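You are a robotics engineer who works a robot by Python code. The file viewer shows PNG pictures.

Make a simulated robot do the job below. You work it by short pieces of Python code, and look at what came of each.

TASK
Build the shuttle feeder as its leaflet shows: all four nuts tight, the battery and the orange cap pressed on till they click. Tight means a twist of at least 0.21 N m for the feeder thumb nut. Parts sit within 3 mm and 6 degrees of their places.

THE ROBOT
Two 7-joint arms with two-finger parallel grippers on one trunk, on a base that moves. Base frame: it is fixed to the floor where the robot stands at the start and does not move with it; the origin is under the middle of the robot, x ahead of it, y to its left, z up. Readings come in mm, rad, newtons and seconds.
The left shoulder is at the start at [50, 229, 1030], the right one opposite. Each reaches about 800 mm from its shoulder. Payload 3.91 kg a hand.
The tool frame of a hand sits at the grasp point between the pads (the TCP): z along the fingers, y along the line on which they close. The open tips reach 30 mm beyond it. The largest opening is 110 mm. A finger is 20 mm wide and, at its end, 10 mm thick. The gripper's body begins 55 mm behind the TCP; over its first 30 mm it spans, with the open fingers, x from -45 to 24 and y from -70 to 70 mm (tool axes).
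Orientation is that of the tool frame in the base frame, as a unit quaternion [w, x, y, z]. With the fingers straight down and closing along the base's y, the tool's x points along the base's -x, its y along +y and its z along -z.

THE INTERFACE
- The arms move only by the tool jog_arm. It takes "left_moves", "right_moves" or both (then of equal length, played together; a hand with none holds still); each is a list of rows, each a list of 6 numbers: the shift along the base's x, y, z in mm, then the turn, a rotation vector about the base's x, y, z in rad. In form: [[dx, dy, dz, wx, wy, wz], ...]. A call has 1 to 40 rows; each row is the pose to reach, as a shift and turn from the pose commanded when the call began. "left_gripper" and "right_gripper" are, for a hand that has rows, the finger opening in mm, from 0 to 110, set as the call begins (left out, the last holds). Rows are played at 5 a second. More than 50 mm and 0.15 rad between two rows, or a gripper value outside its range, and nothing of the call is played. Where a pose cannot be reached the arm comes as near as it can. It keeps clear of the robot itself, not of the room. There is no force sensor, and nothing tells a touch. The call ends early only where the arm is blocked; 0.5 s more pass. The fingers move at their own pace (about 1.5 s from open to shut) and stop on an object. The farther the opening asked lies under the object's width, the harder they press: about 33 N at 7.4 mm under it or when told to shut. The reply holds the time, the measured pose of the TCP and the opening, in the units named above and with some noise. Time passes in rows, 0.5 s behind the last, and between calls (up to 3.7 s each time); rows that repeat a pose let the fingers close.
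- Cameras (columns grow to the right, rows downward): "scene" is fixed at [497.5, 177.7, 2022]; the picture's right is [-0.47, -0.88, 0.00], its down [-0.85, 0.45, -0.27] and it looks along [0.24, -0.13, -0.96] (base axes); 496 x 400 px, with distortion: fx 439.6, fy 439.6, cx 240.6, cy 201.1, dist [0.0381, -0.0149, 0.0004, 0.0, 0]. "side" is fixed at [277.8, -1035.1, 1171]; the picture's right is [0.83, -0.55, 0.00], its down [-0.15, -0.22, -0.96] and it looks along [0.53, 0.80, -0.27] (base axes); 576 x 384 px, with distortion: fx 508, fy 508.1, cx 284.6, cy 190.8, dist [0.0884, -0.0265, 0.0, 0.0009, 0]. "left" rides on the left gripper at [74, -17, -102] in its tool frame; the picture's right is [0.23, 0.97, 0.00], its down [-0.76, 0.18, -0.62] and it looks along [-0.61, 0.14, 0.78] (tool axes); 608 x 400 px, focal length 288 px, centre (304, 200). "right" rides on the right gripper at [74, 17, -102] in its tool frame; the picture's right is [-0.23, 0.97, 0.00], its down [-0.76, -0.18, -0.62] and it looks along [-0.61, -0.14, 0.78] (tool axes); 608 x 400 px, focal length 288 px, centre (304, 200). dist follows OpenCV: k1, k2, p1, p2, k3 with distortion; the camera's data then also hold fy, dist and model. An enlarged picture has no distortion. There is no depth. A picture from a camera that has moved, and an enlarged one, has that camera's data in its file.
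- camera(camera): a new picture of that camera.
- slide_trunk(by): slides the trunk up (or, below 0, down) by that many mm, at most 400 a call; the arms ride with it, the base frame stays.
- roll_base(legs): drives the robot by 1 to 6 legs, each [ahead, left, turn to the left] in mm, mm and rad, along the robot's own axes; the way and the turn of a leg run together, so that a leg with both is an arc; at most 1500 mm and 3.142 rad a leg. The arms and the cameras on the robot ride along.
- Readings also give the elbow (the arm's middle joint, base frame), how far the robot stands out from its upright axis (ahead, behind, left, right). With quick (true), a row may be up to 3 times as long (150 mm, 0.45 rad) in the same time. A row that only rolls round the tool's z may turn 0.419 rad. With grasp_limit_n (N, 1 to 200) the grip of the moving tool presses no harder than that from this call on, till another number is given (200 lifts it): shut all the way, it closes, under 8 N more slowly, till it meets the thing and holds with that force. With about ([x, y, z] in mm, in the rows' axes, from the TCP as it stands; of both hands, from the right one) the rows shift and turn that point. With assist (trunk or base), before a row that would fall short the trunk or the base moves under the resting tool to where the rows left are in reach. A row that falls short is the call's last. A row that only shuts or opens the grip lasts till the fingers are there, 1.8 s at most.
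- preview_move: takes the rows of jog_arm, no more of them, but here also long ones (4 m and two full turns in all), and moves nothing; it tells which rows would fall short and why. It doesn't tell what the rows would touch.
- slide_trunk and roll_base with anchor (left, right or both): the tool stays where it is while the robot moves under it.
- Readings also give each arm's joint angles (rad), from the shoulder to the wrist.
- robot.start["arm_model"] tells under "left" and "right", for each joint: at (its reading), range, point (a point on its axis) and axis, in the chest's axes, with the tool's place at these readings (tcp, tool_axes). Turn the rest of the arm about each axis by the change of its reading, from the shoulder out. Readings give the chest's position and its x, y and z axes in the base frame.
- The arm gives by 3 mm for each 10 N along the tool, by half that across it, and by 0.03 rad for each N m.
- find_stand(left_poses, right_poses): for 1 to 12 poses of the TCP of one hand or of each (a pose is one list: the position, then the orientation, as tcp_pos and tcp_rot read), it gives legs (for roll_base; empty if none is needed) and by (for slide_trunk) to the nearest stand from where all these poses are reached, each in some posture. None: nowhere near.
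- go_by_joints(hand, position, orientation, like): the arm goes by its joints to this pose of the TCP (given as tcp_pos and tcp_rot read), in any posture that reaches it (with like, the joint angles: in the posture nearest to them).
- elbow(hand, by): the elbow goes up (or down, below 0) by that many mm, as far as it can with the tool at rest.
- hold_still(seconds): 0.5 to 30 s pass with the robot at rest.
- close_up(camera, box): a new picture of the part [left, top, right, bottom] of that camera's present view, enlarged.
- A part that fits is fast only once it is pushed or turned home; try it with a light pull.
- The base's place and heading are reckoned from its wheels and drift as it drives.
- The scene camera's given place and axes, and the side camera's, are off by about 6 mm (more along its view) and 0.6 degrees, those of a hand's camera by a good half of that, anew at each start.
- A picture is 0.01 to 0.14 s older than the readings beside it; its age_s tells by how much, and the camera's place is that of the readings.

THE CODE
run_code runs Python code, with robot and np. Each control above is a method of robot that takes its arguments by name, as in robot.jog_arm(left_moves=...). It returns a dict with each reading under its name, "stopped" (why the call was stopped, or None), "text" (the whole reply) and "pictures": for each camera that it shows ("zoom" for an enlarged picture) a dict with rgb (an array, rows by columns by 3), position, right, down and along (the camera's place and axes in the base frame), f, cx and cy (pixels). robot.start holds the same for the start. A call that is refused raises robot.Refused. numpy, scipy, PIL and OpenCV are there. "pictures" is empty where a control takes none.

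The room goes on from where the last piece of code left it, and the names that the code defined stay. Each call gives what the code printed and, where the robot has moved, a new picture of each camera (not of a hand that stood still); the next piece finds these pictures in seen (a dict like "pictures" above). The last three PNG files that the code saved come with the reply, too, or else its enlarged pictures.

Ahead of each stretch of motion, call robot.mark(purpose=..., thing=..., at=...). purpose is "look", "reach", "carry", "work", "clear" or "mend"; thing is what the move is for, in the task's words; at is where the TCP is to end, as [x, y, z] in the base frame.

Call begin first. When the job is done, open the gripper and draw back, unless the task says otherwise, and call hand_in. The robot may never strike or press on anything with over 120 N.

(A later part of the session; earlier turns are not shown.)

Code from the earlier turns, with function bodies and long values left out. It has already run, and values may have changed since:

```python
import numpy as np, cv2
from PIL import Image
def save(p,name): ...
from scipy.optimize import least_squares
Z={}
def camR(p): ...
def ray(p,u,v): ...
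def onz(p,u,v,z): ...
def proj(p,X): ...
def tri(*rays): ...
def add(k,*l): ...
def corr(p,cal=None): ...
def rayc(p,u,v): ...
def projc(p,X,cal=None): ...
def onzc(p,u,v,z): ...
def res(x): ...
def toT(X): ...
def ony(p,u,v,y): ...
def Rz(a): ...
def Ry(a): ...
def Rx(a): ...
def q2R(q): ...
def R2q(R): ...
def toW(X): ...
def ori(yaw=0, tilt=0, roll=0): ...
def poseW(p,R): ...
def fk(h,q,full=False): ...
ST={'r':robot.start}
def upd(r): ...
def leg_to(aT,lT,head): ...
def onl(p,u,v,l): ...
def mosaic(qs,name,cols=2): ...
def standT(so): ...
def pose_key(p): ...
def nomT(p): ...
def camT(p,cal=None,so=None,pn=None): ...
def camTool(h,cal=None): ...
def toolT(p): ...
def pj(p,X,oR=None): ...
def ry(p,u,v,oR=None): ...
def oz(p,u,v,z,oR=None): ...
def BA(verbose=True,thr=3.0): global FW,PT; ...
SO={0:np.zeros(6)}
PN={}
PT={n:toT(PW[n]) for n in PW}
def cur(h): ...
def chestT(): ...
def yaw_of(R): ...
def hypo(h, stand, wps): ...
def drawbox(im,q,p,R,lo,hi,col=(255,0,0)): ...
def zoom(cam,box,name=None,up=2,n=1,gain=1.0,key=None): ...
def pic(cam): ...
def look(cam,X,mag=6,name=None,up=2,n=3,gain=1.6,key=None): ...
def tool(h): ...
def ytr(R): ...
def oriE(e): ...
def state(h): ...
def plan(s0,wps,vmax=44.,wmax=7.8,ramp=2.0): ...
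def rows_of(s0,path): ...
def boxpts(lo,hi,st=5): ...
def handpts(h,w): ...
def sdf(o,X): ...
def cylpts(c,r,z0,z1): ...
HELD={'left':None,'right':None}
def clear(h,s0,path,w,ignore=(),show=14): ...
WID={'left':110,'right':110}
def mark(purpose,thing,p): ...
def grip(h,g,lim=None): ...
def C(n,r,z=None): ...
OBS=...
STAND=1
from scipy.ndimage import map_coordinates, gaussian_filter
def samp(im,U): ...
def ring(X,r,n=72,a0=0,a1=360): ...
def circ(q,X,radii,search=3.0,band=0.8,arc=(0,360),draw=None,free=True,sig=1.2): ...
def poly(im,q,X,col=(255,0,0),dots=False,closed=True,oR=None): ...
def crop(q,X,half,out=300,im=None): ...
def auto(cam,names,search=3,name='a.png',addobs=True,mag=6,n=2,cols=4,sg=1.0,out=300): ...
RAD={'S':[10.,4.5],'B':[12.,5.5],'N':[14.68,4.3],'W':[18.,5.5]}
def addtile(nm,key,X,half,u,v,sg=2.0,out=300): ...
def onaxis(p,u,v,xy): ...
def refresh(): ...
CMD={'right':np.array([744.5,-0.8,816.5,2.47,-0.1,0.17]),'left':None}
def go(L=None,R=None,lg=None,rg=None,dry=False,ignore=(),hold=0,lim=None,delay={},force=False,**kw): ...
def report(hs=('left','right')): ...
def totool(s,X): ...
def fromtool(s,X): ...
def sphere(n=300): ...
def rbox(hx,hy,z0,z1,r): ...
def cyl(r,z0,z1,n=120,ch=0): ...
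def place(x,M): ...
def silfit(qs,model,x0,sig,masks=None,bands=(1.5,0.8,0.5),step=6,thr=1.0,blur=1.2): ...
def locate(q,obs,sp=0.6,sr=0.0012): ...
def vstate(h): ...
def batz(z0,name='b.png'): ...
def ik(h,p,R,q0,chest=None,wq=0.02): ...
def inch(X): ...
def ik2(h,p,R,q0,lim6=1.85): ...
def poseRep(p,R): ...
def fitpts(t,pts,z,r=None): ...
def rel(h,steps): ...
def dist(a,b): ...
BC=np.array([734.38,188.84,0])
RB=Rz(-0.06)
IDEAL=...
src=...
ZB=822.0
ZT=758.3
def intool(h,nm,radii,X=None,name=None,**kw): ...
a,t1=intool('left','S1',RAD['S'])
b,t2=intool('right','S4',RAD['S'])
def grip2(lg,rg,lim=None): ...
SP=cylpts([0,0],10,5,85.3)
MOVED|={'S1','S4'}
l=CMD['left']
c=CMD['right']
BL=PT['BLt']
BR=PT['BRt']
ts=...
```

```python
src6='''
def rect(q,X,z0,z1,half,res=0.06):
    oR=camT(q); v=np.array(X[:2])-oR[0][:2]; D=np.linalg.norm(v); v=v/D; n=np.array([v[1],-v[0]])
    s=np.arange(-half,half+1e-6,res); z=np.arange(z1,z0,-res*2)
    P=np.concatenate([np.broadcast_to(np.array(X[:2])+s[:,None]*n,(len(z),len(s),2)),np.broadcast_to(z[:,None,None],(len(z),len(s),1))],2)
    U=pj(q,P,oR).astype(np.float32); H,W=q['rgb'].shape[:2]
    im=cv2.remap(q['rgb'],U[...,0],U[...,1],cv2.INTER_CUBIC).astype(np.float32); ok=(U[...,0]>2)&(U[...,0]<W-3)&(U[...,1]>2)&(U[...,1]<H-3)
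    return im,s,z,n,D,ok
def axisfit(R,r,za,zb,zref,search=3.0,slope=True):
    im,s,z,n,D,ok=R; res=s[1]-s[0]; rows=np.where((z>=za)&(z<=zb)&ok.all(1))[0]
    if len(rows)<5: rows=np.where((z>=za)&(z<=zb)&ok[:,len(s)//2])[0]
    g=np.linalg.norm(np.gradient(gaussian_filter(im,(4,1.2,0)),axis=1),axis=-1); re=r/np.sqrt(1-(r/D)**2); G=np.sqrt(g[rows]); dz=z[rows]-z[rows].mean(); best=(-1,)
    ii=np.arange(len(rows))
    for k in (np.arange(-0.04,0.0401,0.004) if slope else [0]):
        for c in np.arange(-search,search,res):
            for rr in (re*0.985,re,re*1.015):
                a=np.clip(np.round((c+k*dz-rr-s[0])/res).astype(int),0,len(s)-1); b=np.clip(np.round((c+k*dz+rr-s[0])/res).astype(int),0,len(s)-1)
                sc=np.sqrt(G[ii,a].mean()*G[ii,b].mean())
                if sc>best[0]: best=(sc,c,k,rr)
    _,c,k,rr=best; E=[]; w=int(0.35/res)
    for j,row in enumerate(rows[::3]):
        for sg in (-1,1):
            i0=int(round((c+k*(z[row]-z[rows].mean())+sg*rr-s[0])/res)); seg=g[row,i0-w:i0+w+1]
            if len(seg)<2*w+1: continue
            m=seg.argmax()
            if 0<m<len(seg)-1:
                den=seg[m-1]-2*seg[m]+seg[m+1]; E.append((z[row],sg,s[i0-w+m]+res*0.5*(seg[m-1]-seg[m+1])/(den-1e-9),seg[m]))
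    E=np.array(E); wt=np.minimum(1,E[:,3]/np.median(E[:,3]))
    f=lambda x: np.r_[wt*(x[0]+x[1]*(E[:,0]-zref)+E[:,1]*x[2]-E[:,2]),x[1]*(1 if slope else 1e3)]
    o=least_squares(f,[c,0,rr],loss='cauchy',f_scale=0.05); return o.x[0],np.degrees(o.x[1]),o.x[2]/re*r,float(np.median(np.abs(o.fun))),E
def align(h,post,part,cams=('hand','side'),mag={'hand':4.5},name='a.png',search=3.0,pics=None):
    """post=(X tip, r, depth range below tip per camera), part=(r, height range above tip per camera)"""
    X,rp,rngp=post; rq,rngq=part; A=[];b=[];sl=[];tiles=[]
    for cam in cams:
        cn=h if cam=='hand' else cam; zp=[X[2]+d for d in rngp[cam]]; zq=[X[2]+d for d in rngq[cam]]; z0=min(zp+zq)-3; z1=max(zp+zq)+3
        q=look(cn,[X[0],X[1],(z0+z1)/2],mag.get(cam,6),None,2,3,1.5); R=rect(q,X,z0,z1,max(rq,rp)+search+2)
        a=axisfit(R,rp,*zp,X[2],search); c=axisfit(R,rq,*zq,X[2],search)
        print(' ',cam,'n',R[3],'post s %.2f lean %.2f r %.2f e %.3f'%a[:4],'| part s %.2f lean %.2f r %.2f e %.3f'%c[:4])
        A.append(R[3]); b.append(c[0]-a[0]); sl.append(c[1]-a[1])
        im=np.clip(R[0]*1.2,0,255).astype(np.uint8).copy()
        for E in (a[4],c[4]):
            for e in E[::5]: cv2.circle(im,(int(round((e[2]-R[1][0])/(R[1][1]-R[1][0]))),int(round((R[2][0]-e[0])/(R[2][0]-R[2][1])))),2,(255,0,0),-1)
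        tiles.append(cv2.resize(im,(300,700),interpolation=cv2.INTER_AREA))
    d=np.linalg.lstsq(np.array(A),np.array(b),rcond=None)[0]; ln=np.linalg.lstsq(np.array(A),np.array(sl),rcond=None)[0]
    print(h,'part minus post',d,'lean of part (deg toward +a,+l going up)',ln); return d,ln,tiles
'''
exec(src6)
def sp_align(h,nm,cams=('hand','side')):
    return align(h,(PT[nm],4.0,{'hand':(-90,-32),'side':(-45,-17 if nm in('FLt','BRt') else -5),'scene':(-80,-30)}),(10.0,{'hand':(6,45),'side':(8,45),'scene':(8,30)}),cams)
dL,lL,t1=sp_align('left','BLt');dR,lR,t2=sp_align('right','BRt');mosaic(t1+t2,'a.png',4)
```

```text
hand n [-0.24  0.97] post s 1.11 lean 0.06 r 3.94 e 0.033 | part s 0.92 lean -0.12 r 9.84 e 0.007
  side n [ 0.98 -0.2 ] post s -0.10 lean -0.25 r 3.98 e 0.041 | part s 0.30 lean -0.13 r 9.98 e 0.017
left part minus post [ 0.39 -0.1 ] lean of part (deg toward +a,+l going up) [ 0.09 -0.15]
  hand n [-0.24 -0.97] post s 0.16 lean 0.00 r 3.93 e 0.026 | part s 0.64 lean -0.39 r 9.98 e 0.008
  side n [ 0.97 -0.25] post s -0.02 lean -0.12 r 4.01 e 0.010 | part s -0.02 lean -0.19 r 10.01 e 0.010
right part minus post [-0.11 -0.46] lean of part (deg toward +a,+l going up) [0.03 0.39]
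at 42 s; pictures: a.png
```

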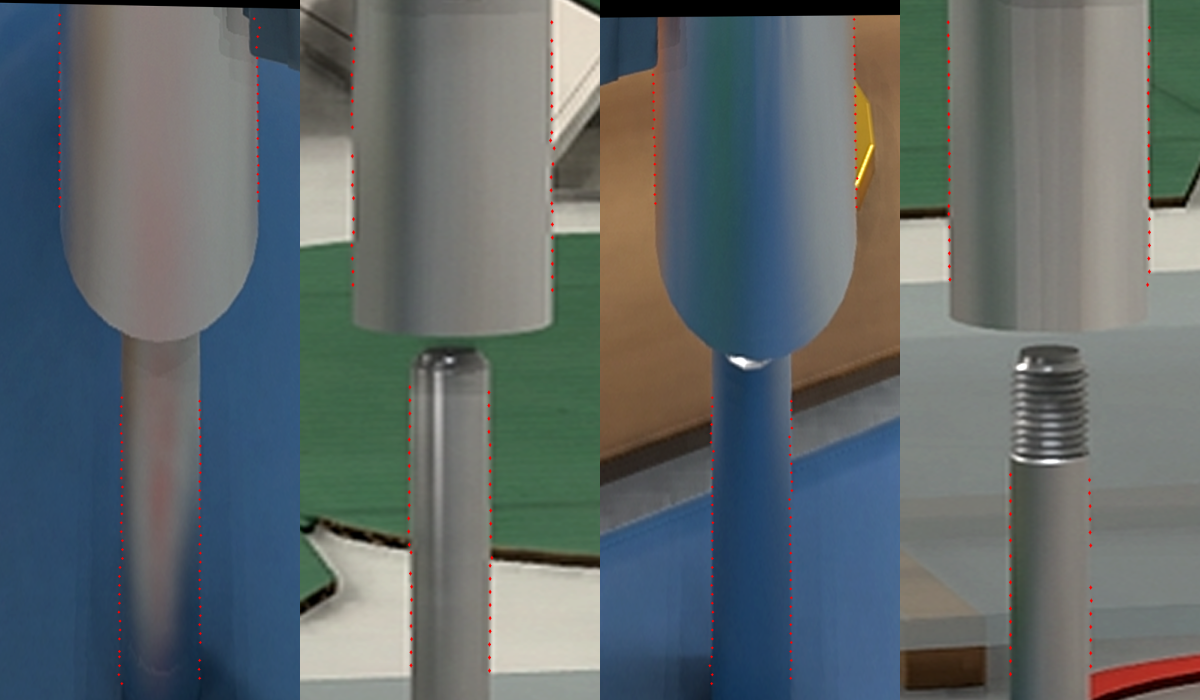

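```python
def corrected(h,d,ln,tip):
    """commanded pose that removes offset d and lean ln at the point tip (tool frame)"""
    s=CMD[h]; R=oriE(s[3:]); dR=Ry(-ln[0])@Rx(ln[1]); b=R@np.array(tip,float)
    e=ytr(dR@R); e[0]+=360*np.round((s[3]-e[0])/360); return np.r_[s[:3]+b-dR@b-[d[0],d[1],0],e]
def down(s,dzs): return np.array([s-[0,0,dz,0,0,0] for dz in dzs])
def zerr(h):
    r=ST['r']; Rs,ts=standT(SO[STAND]); return 0.5*((Rs@toT(r[h+'_tcp_pos'])+ts)[2]+state(h)[2])-CMD[h][2]
e0={h:zerr(h) for h in WID}
sl=corrected('left',dL,lL*0.8,[0,0,85]);sr=corrected('right',dR,lR*0.8,[0,0,85]);print(sl-CMD['left'],sr-CMD['right'])
r=go(L=down(sl,[0.5,2,5,8,10.5]),R=down(sr,[0.5,2,5,8,10.5]),ignore=['BL','BR'])
e1={h:zerr(h)-e0[h] for h in WID};print(e1)
mosaic([crop(look('side',P,6,None,2,2,1.9),P+[0,0,5],40,500) for P in (BL,BR)],'a.png')
if max(e1.values())<2.2:
    l=CMD['left'];c=CMD['right']
    r=go(L=[([l[0],l[1],ZB+85.5+6],*l[3:],dict(r=0,v=25)),([l[0],l[1],ZB+85.5-0.7],*l[3:],dict(v=7))],R=[([c[0],c[1],ZB+85+6],*c[3:],dict(r=0,v=25)),([c[0],c[1],ZB+85-0.7],*c[3:],dict(v=7))],ignore=['BL','BR','base'])
    print({h:zerr(h)-e0[h] for h in WID})
    mosaic([crop(look('side',P-[0,0,50],6,None,2,2,1.9),P-[0,0,50],65,600) for P in (BL,BR)],'b.png')
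```

```text
[-0.49  0.29 -0.    0.   -0.07  0.12] [ 0.07 -0.01 -0.   -0.    0.03  0.31]
left 5 rows; near: {}
right 5 rows; near: {}
left at [ 846.31  309.82  994.51 -180.12   -0.17    0.01] err [-0.7   0.81 -1.97 -0.12 -0.09 -0.11] tcp err [-1.93  0.88 -0.06] w 19.0 q [ 2.04  0.52 -1.72  1.57  1.97 -1.65 -2.1 ] elbow [ 681.  558. 1152.]
right at [ 846.82   68.31 1001.3     0.03    0.26    0.32] err [-0.49 -0.39  1.22  0.03  0.24  0.  ] tcp err [ 1.19 -0.15 -0.22] w 19.5 q [ 1.95  0.54 -1.59  1.57 -1.25  1.74 -2.09] elbow [ 690. -179. 1129.]
t 43.7 stopped None chest [ 382.72  192.32 1031.3 ]
{'left': np.float64(-0.6983649973689126), 'right': np.float64(0.747099105528946)}
left 6 rows; near: {}
right 6 rows; near: {}
left at [ 846.36  310.6   905.99 -180.     -0.1     0.  ] err [-0.65  1.59 -0.81 -0.   -0.03 -0.12] tcp err [-1.33  0.37 -0.18] w 19.0 q [ 1.91  0.55 -1.8   1.68  1.85 -1.49 -2.06] elbow [ 691.  565. 1117.]
right at [847.77  69.03 906.95   0.07   0.24   0.38] err [0.46 0.33 0.65 0.07 0.21 0.07] tcp err [ 0.24  1.14 -0.05] w 19.5 q [ 1.8   0.58 -1.66  1.68 -1.38  1.58 -2.05] elbow [ 699. -187. 1090.]
t 45.2 stopped None chest [ 381.62  191.52 1030.  ]
{'left': np.float64(-0.17871533831873876), 'right': np.float64(0.5436807258362251)}
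at 45 s; pictures: scene, right, left, side, a.png, b.png
```

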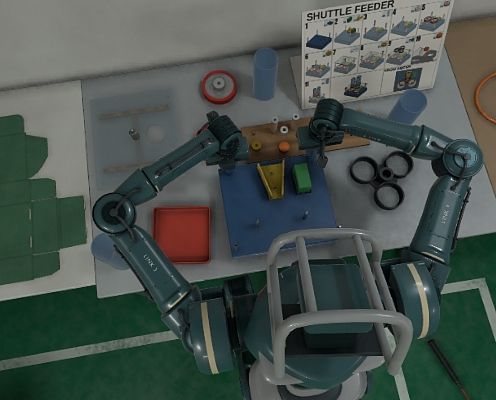

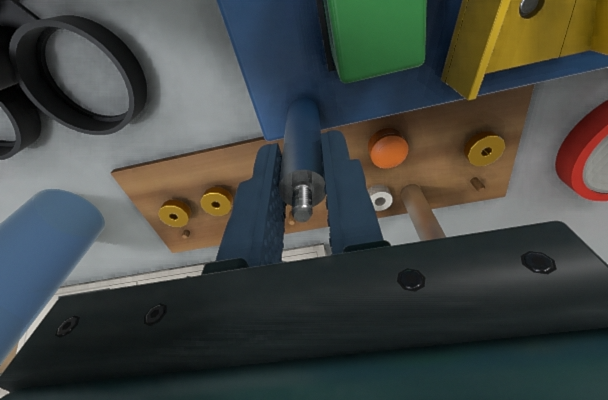

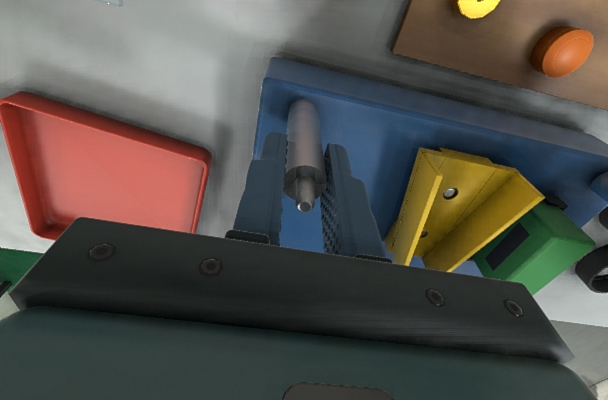

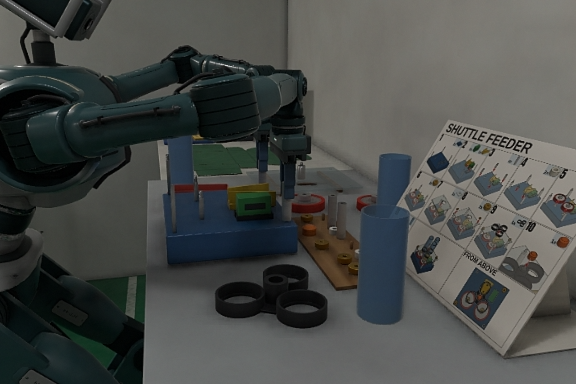

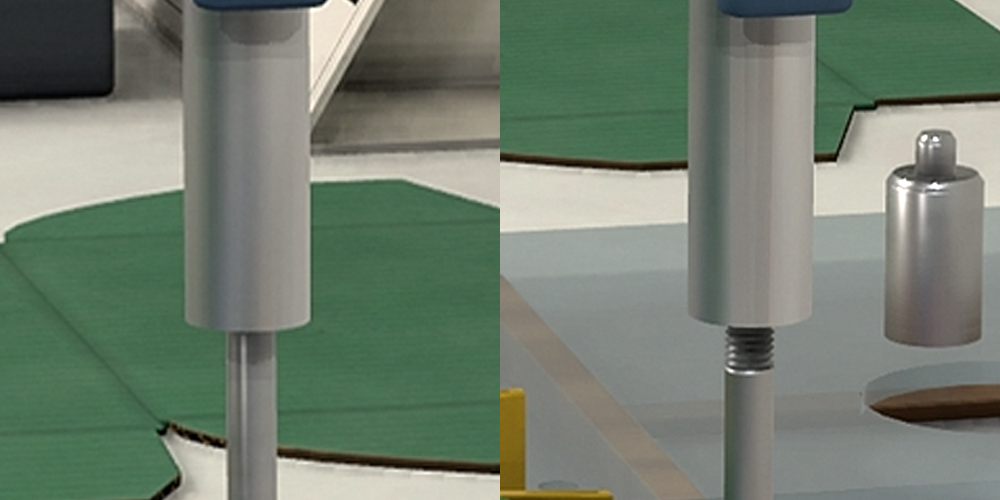

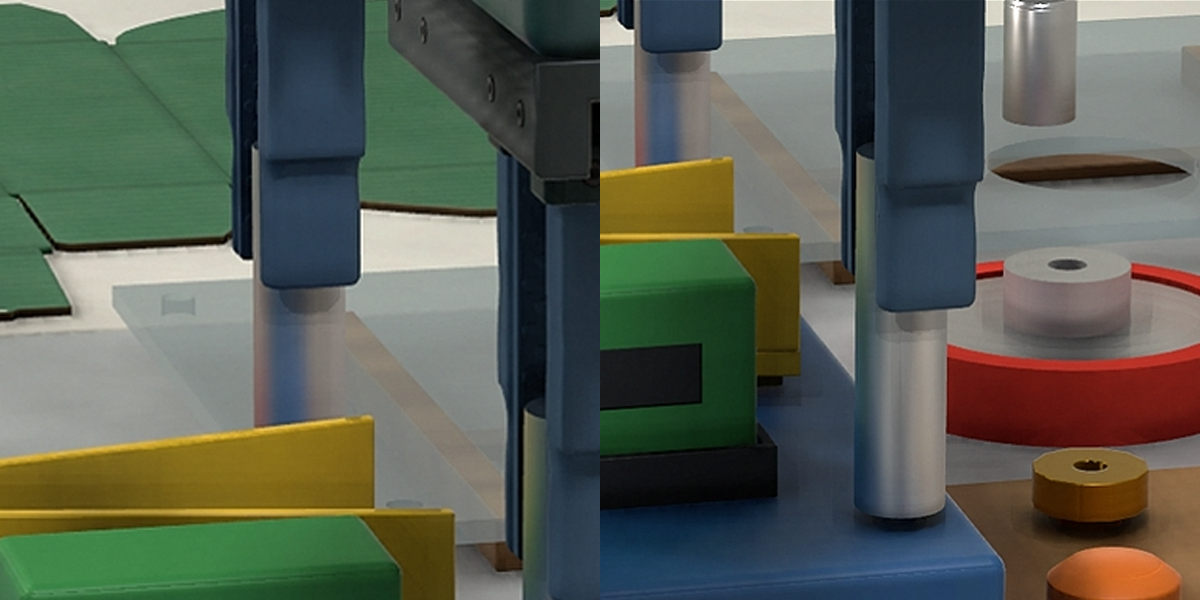

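```python
HELD={'left':None,'right':None}
OBS['BLs']=('c',BL[0],BL[1],10,902);OBS['BRs']=('c',BR[0],BR[1],10,902)
def gpose(axis_pt,zt,yaw,tilt=0):
    """TCP so that the tool axis meets axis_pt zt mm beyond the TCP"""
    return np.array(axis_pt,float)-ori(yaw,tilt)[:,2]*zt
g3=gpose(PT['S3']-[0,0,12.5],17.5,0,-6);l=CMD['left'];c=CMD['right'];W1=PT['W1']
mark('clear','spacer',g3+[0,0,40])
WID.update(left=54,right=42)
r=go(L=[([l[0],l[1],975],-180,dict(r=22)),([W1[0]-20,W1[1]-5,955],-180,dict(r=40)),([W1[0],W1[1],890],-180,dict(r=20)),([W1[0],W1[1],850],-180)],
     R=[([c[0],c[1],980],0,dict(r=22)),(g3+[-15,0,110],0,-5,dict(r=35)),(g3+[0,0,65],0,-6,dict(r=15)),(g3+[0,0,40],0,-6)],lg=54,rg=42,delay={'left':2,'right':2})
def loc(h,names,search=4,name='a.png'):
    R=auto(h,names,search,name,addobs=False); locate(Z[R[names[0]][0]],[(Z[k],PT[n],uv) for n,(k,c,uv) in R.items()],sp=1.5,sr=0.002); s=state(h); print('true - commanded',s-CMD[h]); return s
s=loc('right',['S2','S3','B1','B2'])
mosaic([crop(look('side',P-[0,0,50],6,None,2,2,1.9),P-[0,0,50],65,600) for P in (BL,BR)],'b.png')
```

```text
left 11 rows; near: {}
right 10 rows; near: {'finger/BRs': (10.9, 0.0)}
left at [ 967.43  346.98  849.2  -180.1    -0.1    -0.03] err [-0.77  0.37 -0.8  -0.1  -0.1  -0.03] tcp err [-2.49  0.29 -0.67] w 54.3 q [ 1.73  0.37 -1.85  1.07  1.81 -1.45 -2.48] elbow [ 725.  516. 1069.]
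right at [978.78  89.38 892.49  -0.07  -5.8    0.01] err [ 0.67 -0.03  2.02 -0.07  0.2   0.01] tcp err [0.52 1.53 0.99] w 42.4 q [ 1.7   0.13 -1.69  0.71 -1.35  1.69 -2.56] elbow [ 740.  -56. 1070.]
t 48.6 stopped None chest [ 382.98  191.25 1028.8 ]
right S2 z58 d [ 0.59 -0.36] r [10.04  4.6 ] e 0.010
right S3 z59 d [ 0.58 -0.79] r [10.04  4.6 ] e 0.009
right B1 z60 d [ 0.45 -0.63] r [12.04  5.57] e 0.013
right B2 z61 d [ 0.46 -1.35] r [12.04  5.56] e 0.016
pose fix [-0.15  0.59 -1.03] [0.02 0.01 0.01] res [ 0.   -0.   -0.    0.   -0.01 -0.    0.01 -0.  ]
true - commanded [ 0.5   0.62  0.98 -0.05  0.19  0.04]
at 49 s; pictures: scene, right, left, side, a.png, b.png
```

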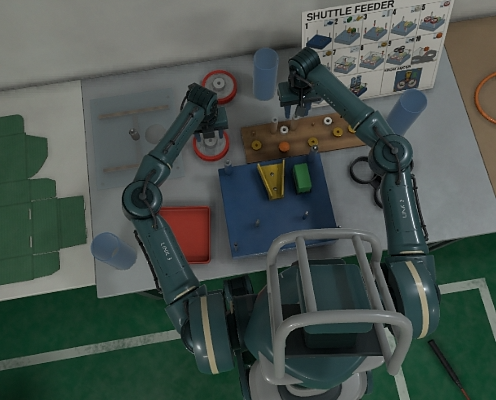

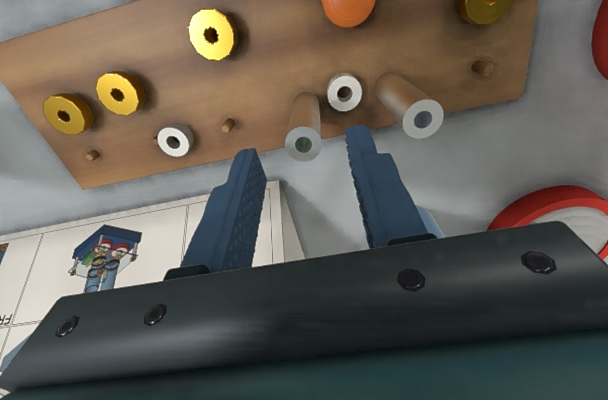

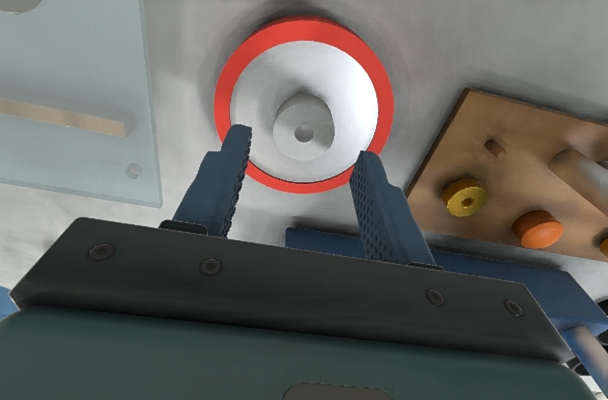

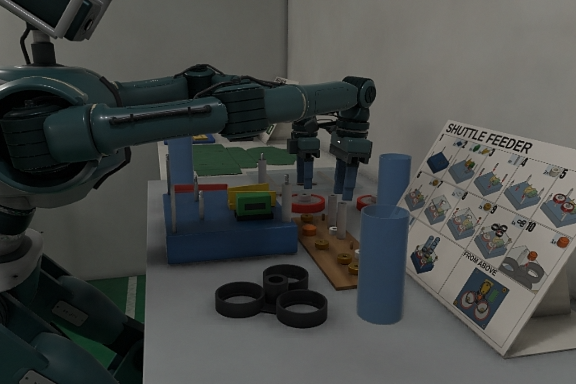

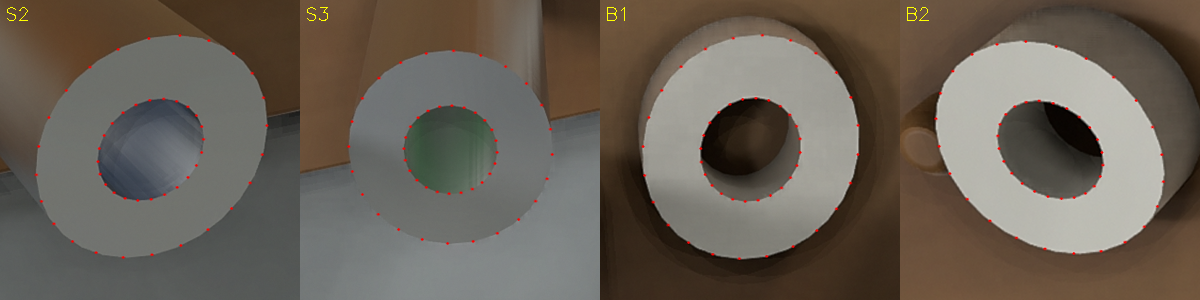

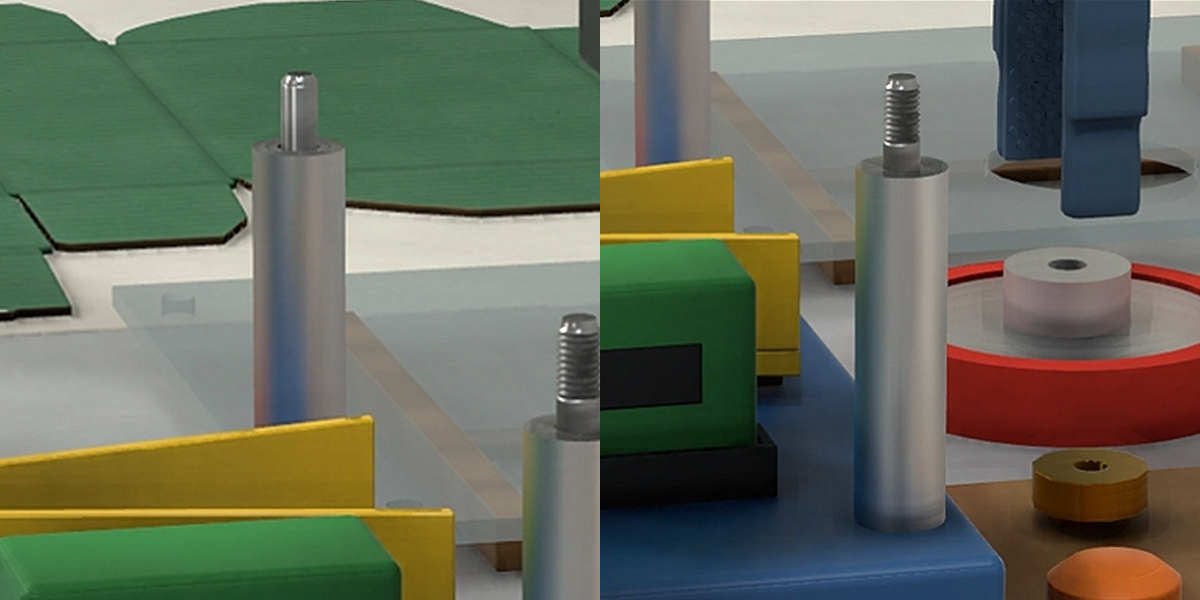

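```python
OBS['BLs']=('c',BL[0],BL[1],10,901.5);OBS['BRs']=('c',BR[0],BR[1],10,901.5);ZB=821.5
CMD['right']=s.copy()
mark('reach','spacer',g3)
r=go(R=[(g3,0,-6,dict(v=20))])
b,t2=intool('right','S3',RAD['S']);st=state('right'); ax=oriE(st[3:]).T@[0,0,-1.]; print(ax, b+ax*12.5)
assert np.abs((b+ax*12.5)[:2]).max()<2
FR=PT['FRt'];tipS=b+ax*80;tipS[1]=0
tg=FR+[0,0,4]-ori(0,-6)@tipS;print(tg)
mark('carry','spacer',tg)
grip('right',0)
HELD['right']=(cylpts([0,0],10,-80,0)@oriE(st[3:]))+b;del OBS['S3'];MOVED.add('S3')
c=CMD['right']
r=go(R=[([c[0],c[1],895],0,-6,dict(r=18,v=25)),([915,75,1030],0,-6,dict(r=30)),([tg[0],tg[1],1028],0,-6,dict(r=15)),(tg,0,-6,dict(v=12))],ignore=['board'])
d,ln,t=sp_align('right','FRt');mosaic(t,'a.png',2)
mosaic([crop(look('side',FR,6,None,2,2,1.9),FR+[0,0,5],40,500)],'b.png',1)
```

```text
right 3 rows; near: {'finger/S3': (10.1, 1.2)}
right at [978.05  90.31 850.11  -0.04  -5.73  -0.09] err [-0.07  0.9  -0.36 -0.04  0.27 -0.09] tcp err [-0.62  0.84 -0.31] w 42.4 q [ 1.64  0.14 -1.71  0.74 -1.38  1.62 -2.55] elbow [ 743.  -60. 1048.]
t 49.6 stopped None chest [ 383.08  191.28 1028.8 ]
right S3 tool [ 1.32 -0.39  4.78] rr [9.99 4.58] e 0.012
[-0.1  0.   1. ] [ 0.08 -0.37 17.22]
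[ 623.46   54.96 1006.12]
width 19.3 t 50.4 None
right 15 rows; near: {'held/table': (7.5, 0.0), 'held/FR': (7.0, 15.0), 'held/B1': (7.5, 0.0)}
right at [ 622.76   54.15 1005.43   -0.06   -6.13   -0.05] err [-0.69 -0.81 -0.68 -0.06 -0.13 -0.05] tcp err [ 0.04 -2.45 -1.58] w 19.3 q [ 2.17  0.79 -1.52  2.3  -0.83  1.64 -1.59] elbow [ 624. -244. 1163.]
t 53.8 stopped None chest [ 382.22  191.62 1030.5 ]
  hand n [-0.27 -0.96] post s -0.12 lean -0.05 r 4.05 e 0.014 | part s 1.50 lean -0.23 r 10.06 e 0.016
  side n [ 1.   -0.03] post s -0.11 lean 0.02 r 4.04 e 0.011 | part s -0.36 lean 0.28 r 10.01 e 0.009
right part minus post [-0.29 -1.6 ] lean of part (deg toward +a,+l going up) [0.27 0.12]
at 54 s; pictures: scene, right, side, a.png, b.png
```

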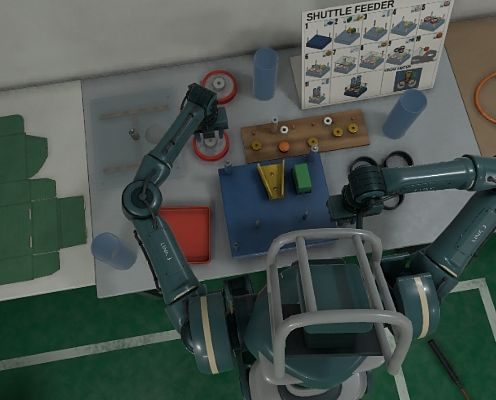

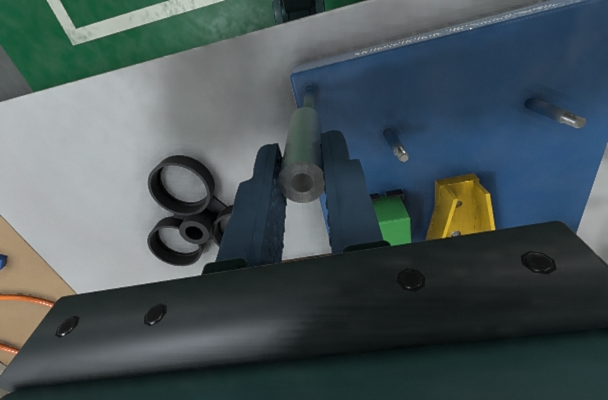

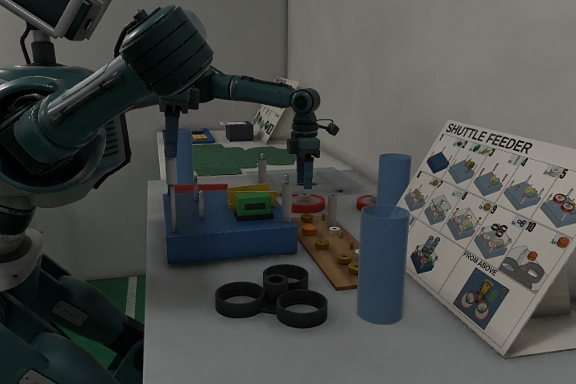

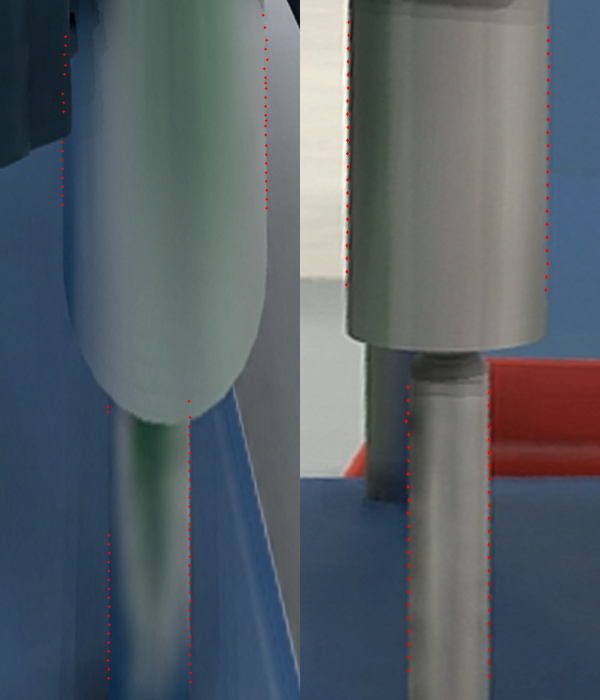

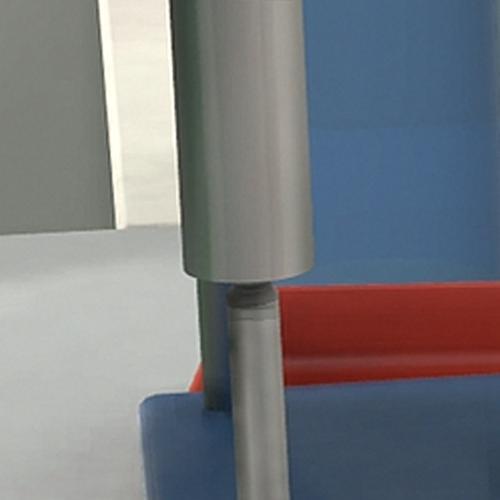

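```python
def insert(h,d,ln,tip,steps,ignore,tol=2.2):
    e0=zerr(h); s=corrected(h,d,ln*0.8,tip); print('correction',s-CMD[h])
    go(**{h[0].upper():down(s,steps)},ignore=ignore); e=zerr(h)-e0; print('held up by %.1f'%e); return e<tol,e0
def lower(h,dz,ignore,v=18,slow=6):
    c=CMD[h]; return go(**{h[0].upper():[(c[:3]-[0,0,dz-slow],*c[3:],dict(r=0,v=v)),(c[:3]-[0,0,dz],*c[3:],dict(v=6))]},ignore=ignore)
ok,e0=insert('right',d,ln,tipS,[0.1,0.8,3,6,9],['FR'])
if ok:
    lower('right',96+2.4-9+0.3,['FR','base']);print(zerr('right')-e0)
    b2,t2=intool('right','top',RAD['S'],X=fromtool(state('right'),b))
mosaic([crop(look('side',FR-[0,0,50],6,None,2,2,1.9),FR-[0,0,50],65,600)],'b.png',1)
```

```text
correction [-0.03  1.46  0.01  0.01  0.21  0.09]
right 5 rows; near: {}
right at [623.49  55.18 997.36  -0.02  -6.02  -0.06] err [ 0.06 -1.24  0.24 -0.03 -0.23 -0.15] tcp err [ 0.05 -0.74 -1.48] w 19.3 q [ 2.15  0.79 -1.53  2.32 -0.85  1.62 -1.58] elbow [ 625. -243. 1161.]
t 55.0 stopped None chest [ 382.26  191.52 1030.5 ]
held up by 0.5
right 7 rows; near: {}
right at [621.84  55.21 907.39  -0.03  -6.17  -0.03] err [-1.59 -1.21 -0.04 -0.04 -0.38 -0.13] tcp err [-0.68 -0.12 -2.28] w 19.3 q [ 1.98  0.79 -1.69  2.45 -1.14  1.46 -1.52] elbow [ 648. -242. 1123.]
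t 56.7 stopped None chest [ 382.23  191.3  1031.  ]
-0.031380253749148324
right top tool [ 1.05 -0.35  5.35] rr [9.94 4.58] e 0.041
at 57 s; pictures: scene, right, side, b.png
```

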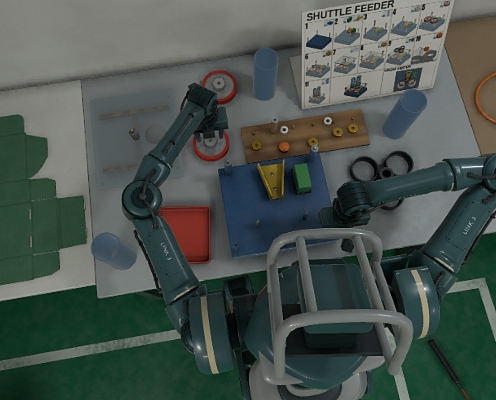

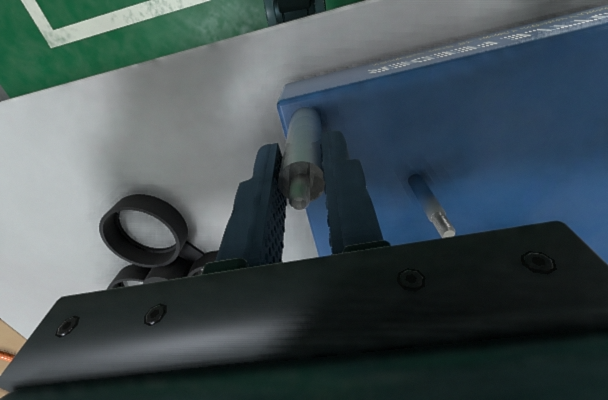

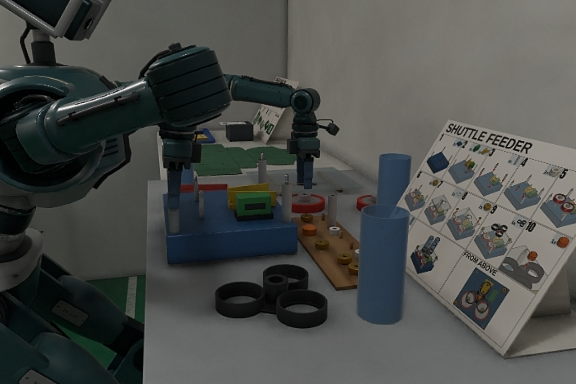

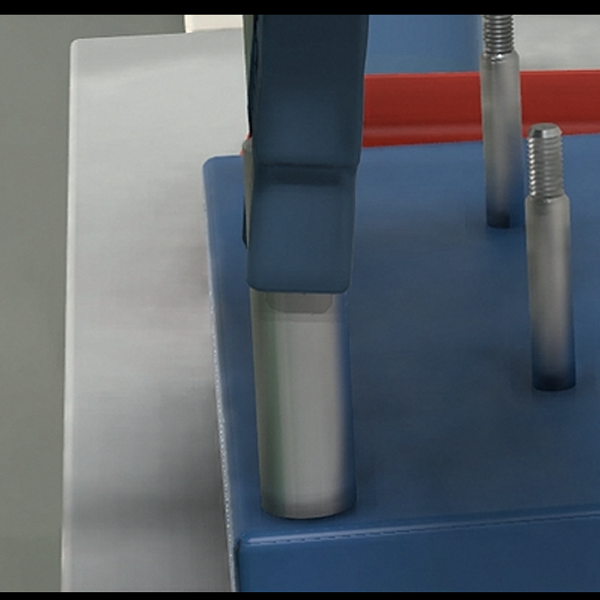

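```python
HELD['right']=None;OBS['FRs']=('c',FR[0],FR[1],10,901.5);c=CMD['right'];g2=PT['S2']+[0,0,5]
mark('reach','spacer',g2+[0,0,40]);WID['right']=42
r=go(R=[([c[0],c[1],985],0,-6,dict(r=25)),(g2+[-40,-10,125],0,0,dict(r=50)),(g2+[0,0,65],0,0,dict(r=15)),(g2+[0,0,40],0,0)],rg=42,delay={'right':2})
s=loc('right',['S2','B1','B2']);assert np.abs(s-CMD['right']).max()<3.5;CMD['right']=s.copy()
r=go(R=[(g2,0,0,dict(v=20))])
b,t2=intool('right','S2',RAD['S']);st=state('right'); ax=oriE(st[3:]).T@[0,0,-1.]
assert np.abs((b+ax*12.5)[:2]).max()<2
FL=PT['FLt'];tipS=b+ax*80;tipS[1]=0
tg=FL+[0,0,4.5]-ori(0,0)@tipS;print(tg)
mark('carry','spacer',tg)
grip('right',0)
HELD['right']=(cylpts([0,0],10,-80,0)@oriE(st[3:]))+b;del OBS['S2'];MOVED.add('S2')
c=CMD['right']
r=go(R=[([c[0],c[1],895],0,0,dict(r=18,v=25)),([880,185,1020],0,0,dict(r=40)),([tg[0],tg[1],1032],0,0,dict(r=15)),(tg,0,0,dict(v=12))],ignore=['board'])
d,ln,t=sp_align('right','FLt');mosaic(t,'a.png',2)
mosaic([crop(look('side',FL,6,None,2,2,1.9),FL+[0,0,5],40,500)],'b.png',1)
```

```text
right 15 rows; near: {'finger/FRs': (9.5, 0.0)}
right at [975.57 151.73 890.96  -0.09  -0.24  -0.28] err [-0.93  0.27  0.38 -0.09 -0.24 -0.28] tcp err [ 0.54  0.41 -0.8 ] w 42.3 q [ 1.73  0.03 -1.75  0.74 -1.34  1.58 -2.44] elbow [ 739.  -26. 1075.]
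t 60.5 stopped None chest [ 383.11  192.13 1031.1 ]
right S2 z62 d [-0.5   0.21] r [9.98 4.57] e 0.009
right B1 z63 d [-0.49  0.13] r [11.98  5.55] e 0.013
right B2 z64 d [-0.41 -0.07] r [12.    5.55] e 0.014
pose fix [ 0.6  -0.28 -0.17] [ 0.03  0.01 -0.02] res [-0.    0.01  0.   -0.    0.   -0.  ]
true - commanded [-0.35  0.02  0.19 -0.11 -0.25 -0.25]
right 3 rows; near: {'finger/S2': (10.5, 1.2)}
right at [975.99 150.8  850.9   -0.11   0.28   0.13] err [-0.51 -0.65  0.32 -0.11  0.28  0.13] tcp err [-0.4  -0.22  0.6 ] w 42.3 q [ 1.67  0.05 -1.77  0.78 -1.37  1.5  -2.42] elbow [ 746.  -33. 1055.]
t 61.5 stopped None chest [ 383.11  192.13 1031.1 ]
right S2 tool [0.17 0.12 5.45] rr [9.99 4.58] e 0.009
[ 622.04  322.95 1011.5 ]
width 19.0 t 62.3 None
right 15 rows; near: {'held/table': (6.8, 0.0), 'held/FL': (7.4, 15.0), 'held/B1': (10.3, 0.0)}
right at [ 620.4   322.41 1009.47   -0.05    0.41    0.27] err [-1.64 -0.54 -2.03 -0.05  0.41  0.27] tcp err [-0.65  1.22 -1.38] w 19.0 q [ 2.18 -0.14 -1.48  1.66 -0.98  1.51 -1.33] elbow [ 679.   29. 1207.]
t 65.7 stopped None chest [ 383.14  191.4  1030.2 ]
  hand n [-0.22 -0.98] post s 1.26 lean 0.08 r 3.96 e 0.034 | part s 0.75 lean 0.22 r 10.20 e 0.005
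  side n [ 1.   -0.02] post s -0.13 lean -0.08 r 3.89 e 0.012 | part s -0.63 lean -0.01 r 10.00 e 0.014
right part minus post [-0.49  0.63] lean of part (deg toward +a,+l going up) [ 0.07 -0.16]
at 66 s; pictures: scene, right, side, a.png, b.png
```

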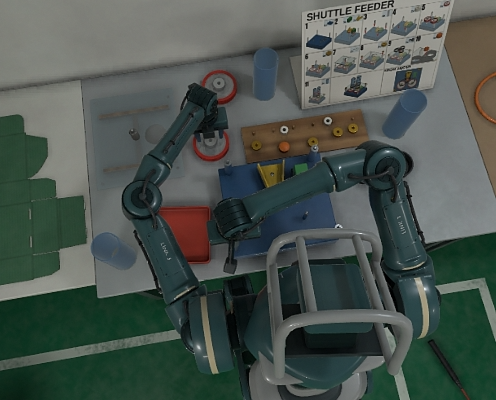

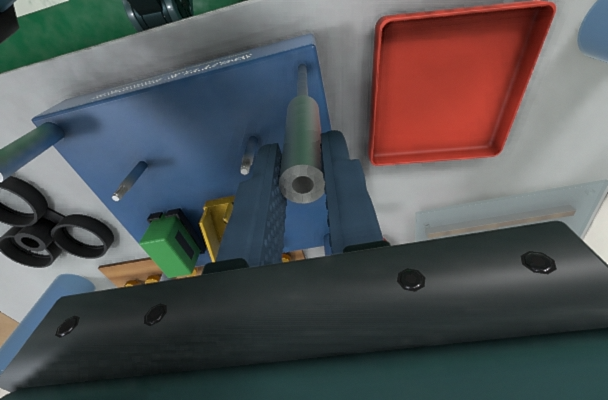

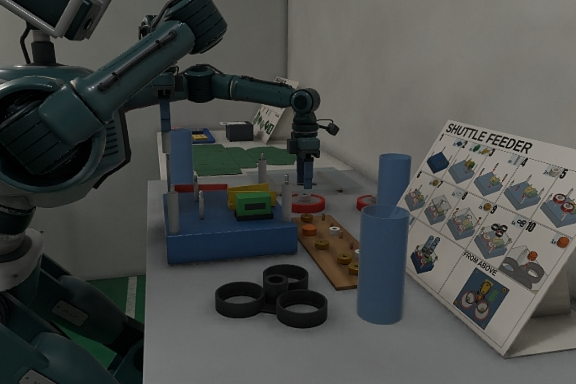

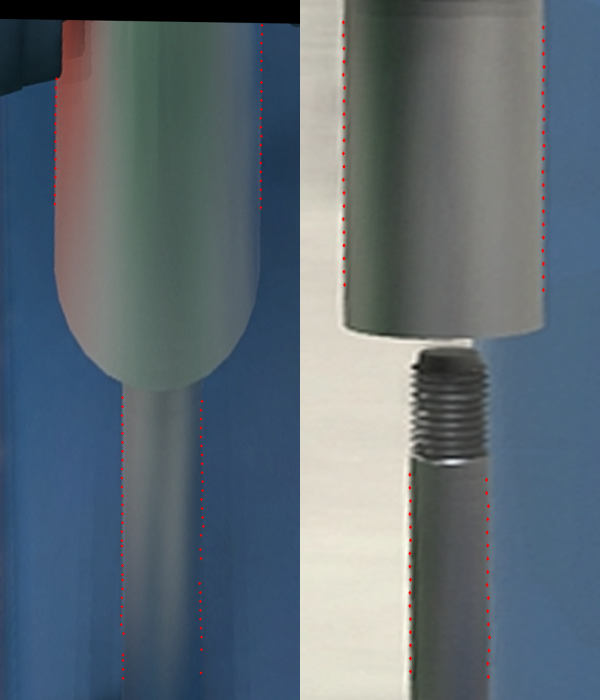

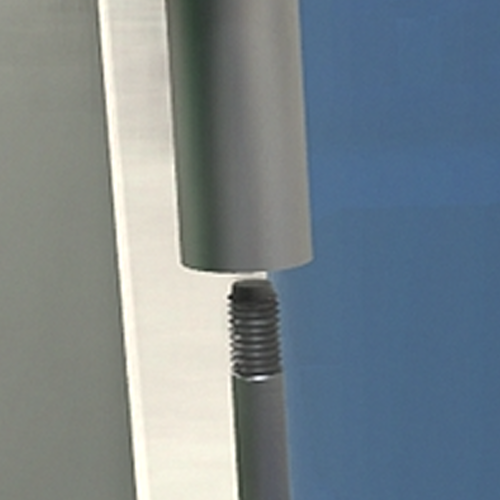

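```python
ok,e0=insert('right',d,ln,tipS,[0.3,2,5,8,10.5],['FL'])
if ok:
    c=CMD['right'];rest=100+3.8-10.5+0.3
    r=go(R=[(c[:3]-[0,0,14],*c[3:],dict(r=0,v=6)),(c[:3]-[0,0,rest-6],*c[3:],dict(r=0,v=18)),(c[:3]-[0,0,rest],*c[3:],dict(v=6))],ignore=['FL','base']);print(zerr('right')-e0)
    b2,t2=intool('right','top',RAD['S'],X=fromtool(state('right'),b))
mosaic([crop(look('side',FL-[0,0,50],6,None,2,2,1.9),FL-[0,0,50],65,600),crop(look('right',FL-[0,0,50],2,None,2,2,1.9),FL-[0,0,50],55,600)],'b.png',2)
```

```text
correction [ 0.41 -0.43  0.   -0.    0.05 -0.13]
right 5 rows; near: {}
right at [ 623.66  321.25 1001.29   -0.19    0.47    0.11] err [ 1.21 -1.27  0.3  -0.19  0.42  0.24] tcp err [-0.45 -0.14 -0.78] w 19.0 q [ 2.17 -0.14 -1.5   1.68 -0.99  1.49 -1.32] elbow [ 683.   27. 1202.]
t 67.0 stopped None chest [ 383.24  191.44 1030.2 ]
held up by 1.5
right 9 rows; near: {}
right at [622.72 322.7  905.61  -0.16   0.49   0.13] err [ 0.27  0.18 -1.78 -0.16  0.44  0.26] tcp err [ 0.06 -0.05 -1.08] w 19.0 q [ 2.05 -0.19 -1.67  1.79 -1.14  1.3  -1.24] elbow [ 696.   39. 1169.]
t 69.2 stopped None chest [ 383.24  191.44 1030.5 ]
0.2709640896647443
right top tool [-0.23 -0.34  3.55] rr [10.2   4.49] e 0.153
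at 69 s; pictures: scene, right, side, b.png
```

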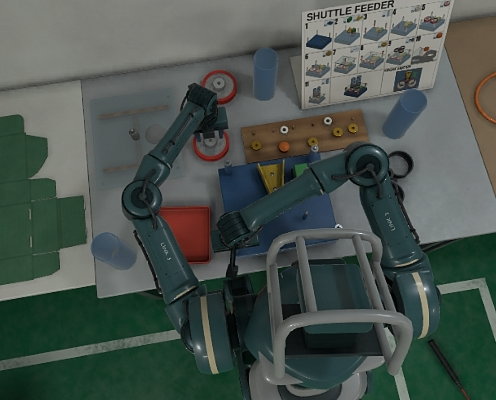

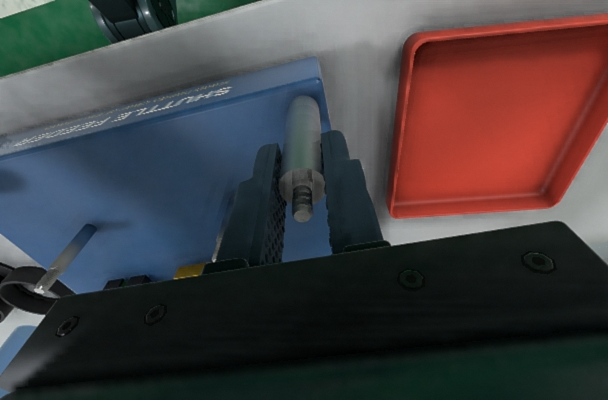

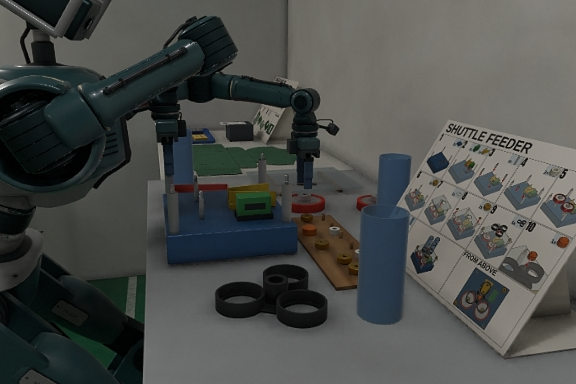

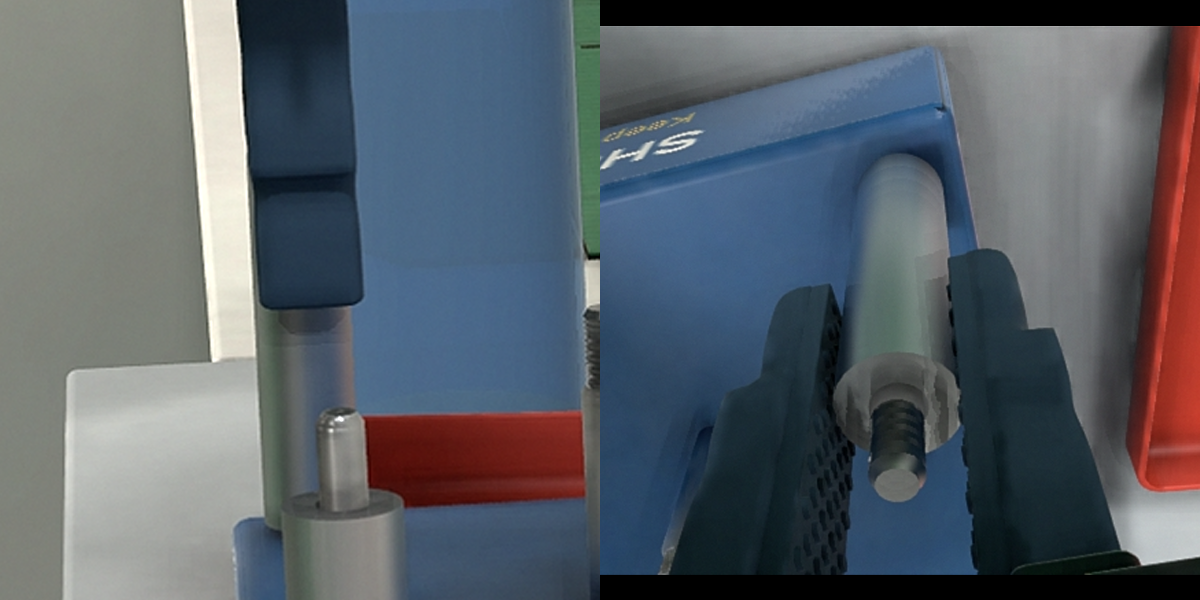

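```python
q=zoom('right',[0,20,330,170],None,2,2,2.0);Image.fromarray(q['rgb'][::-1,::-1]).save('a.png')
q=look('side',[976,60,775],6,'b.png',2,3,2.0,'si_pegs');q=look('scene',[965,50,775],6,'c.png',2,3,1.6,'sc_pegs')
```

```text
at 69 s; pictures: a.png, b.png, c.png
```

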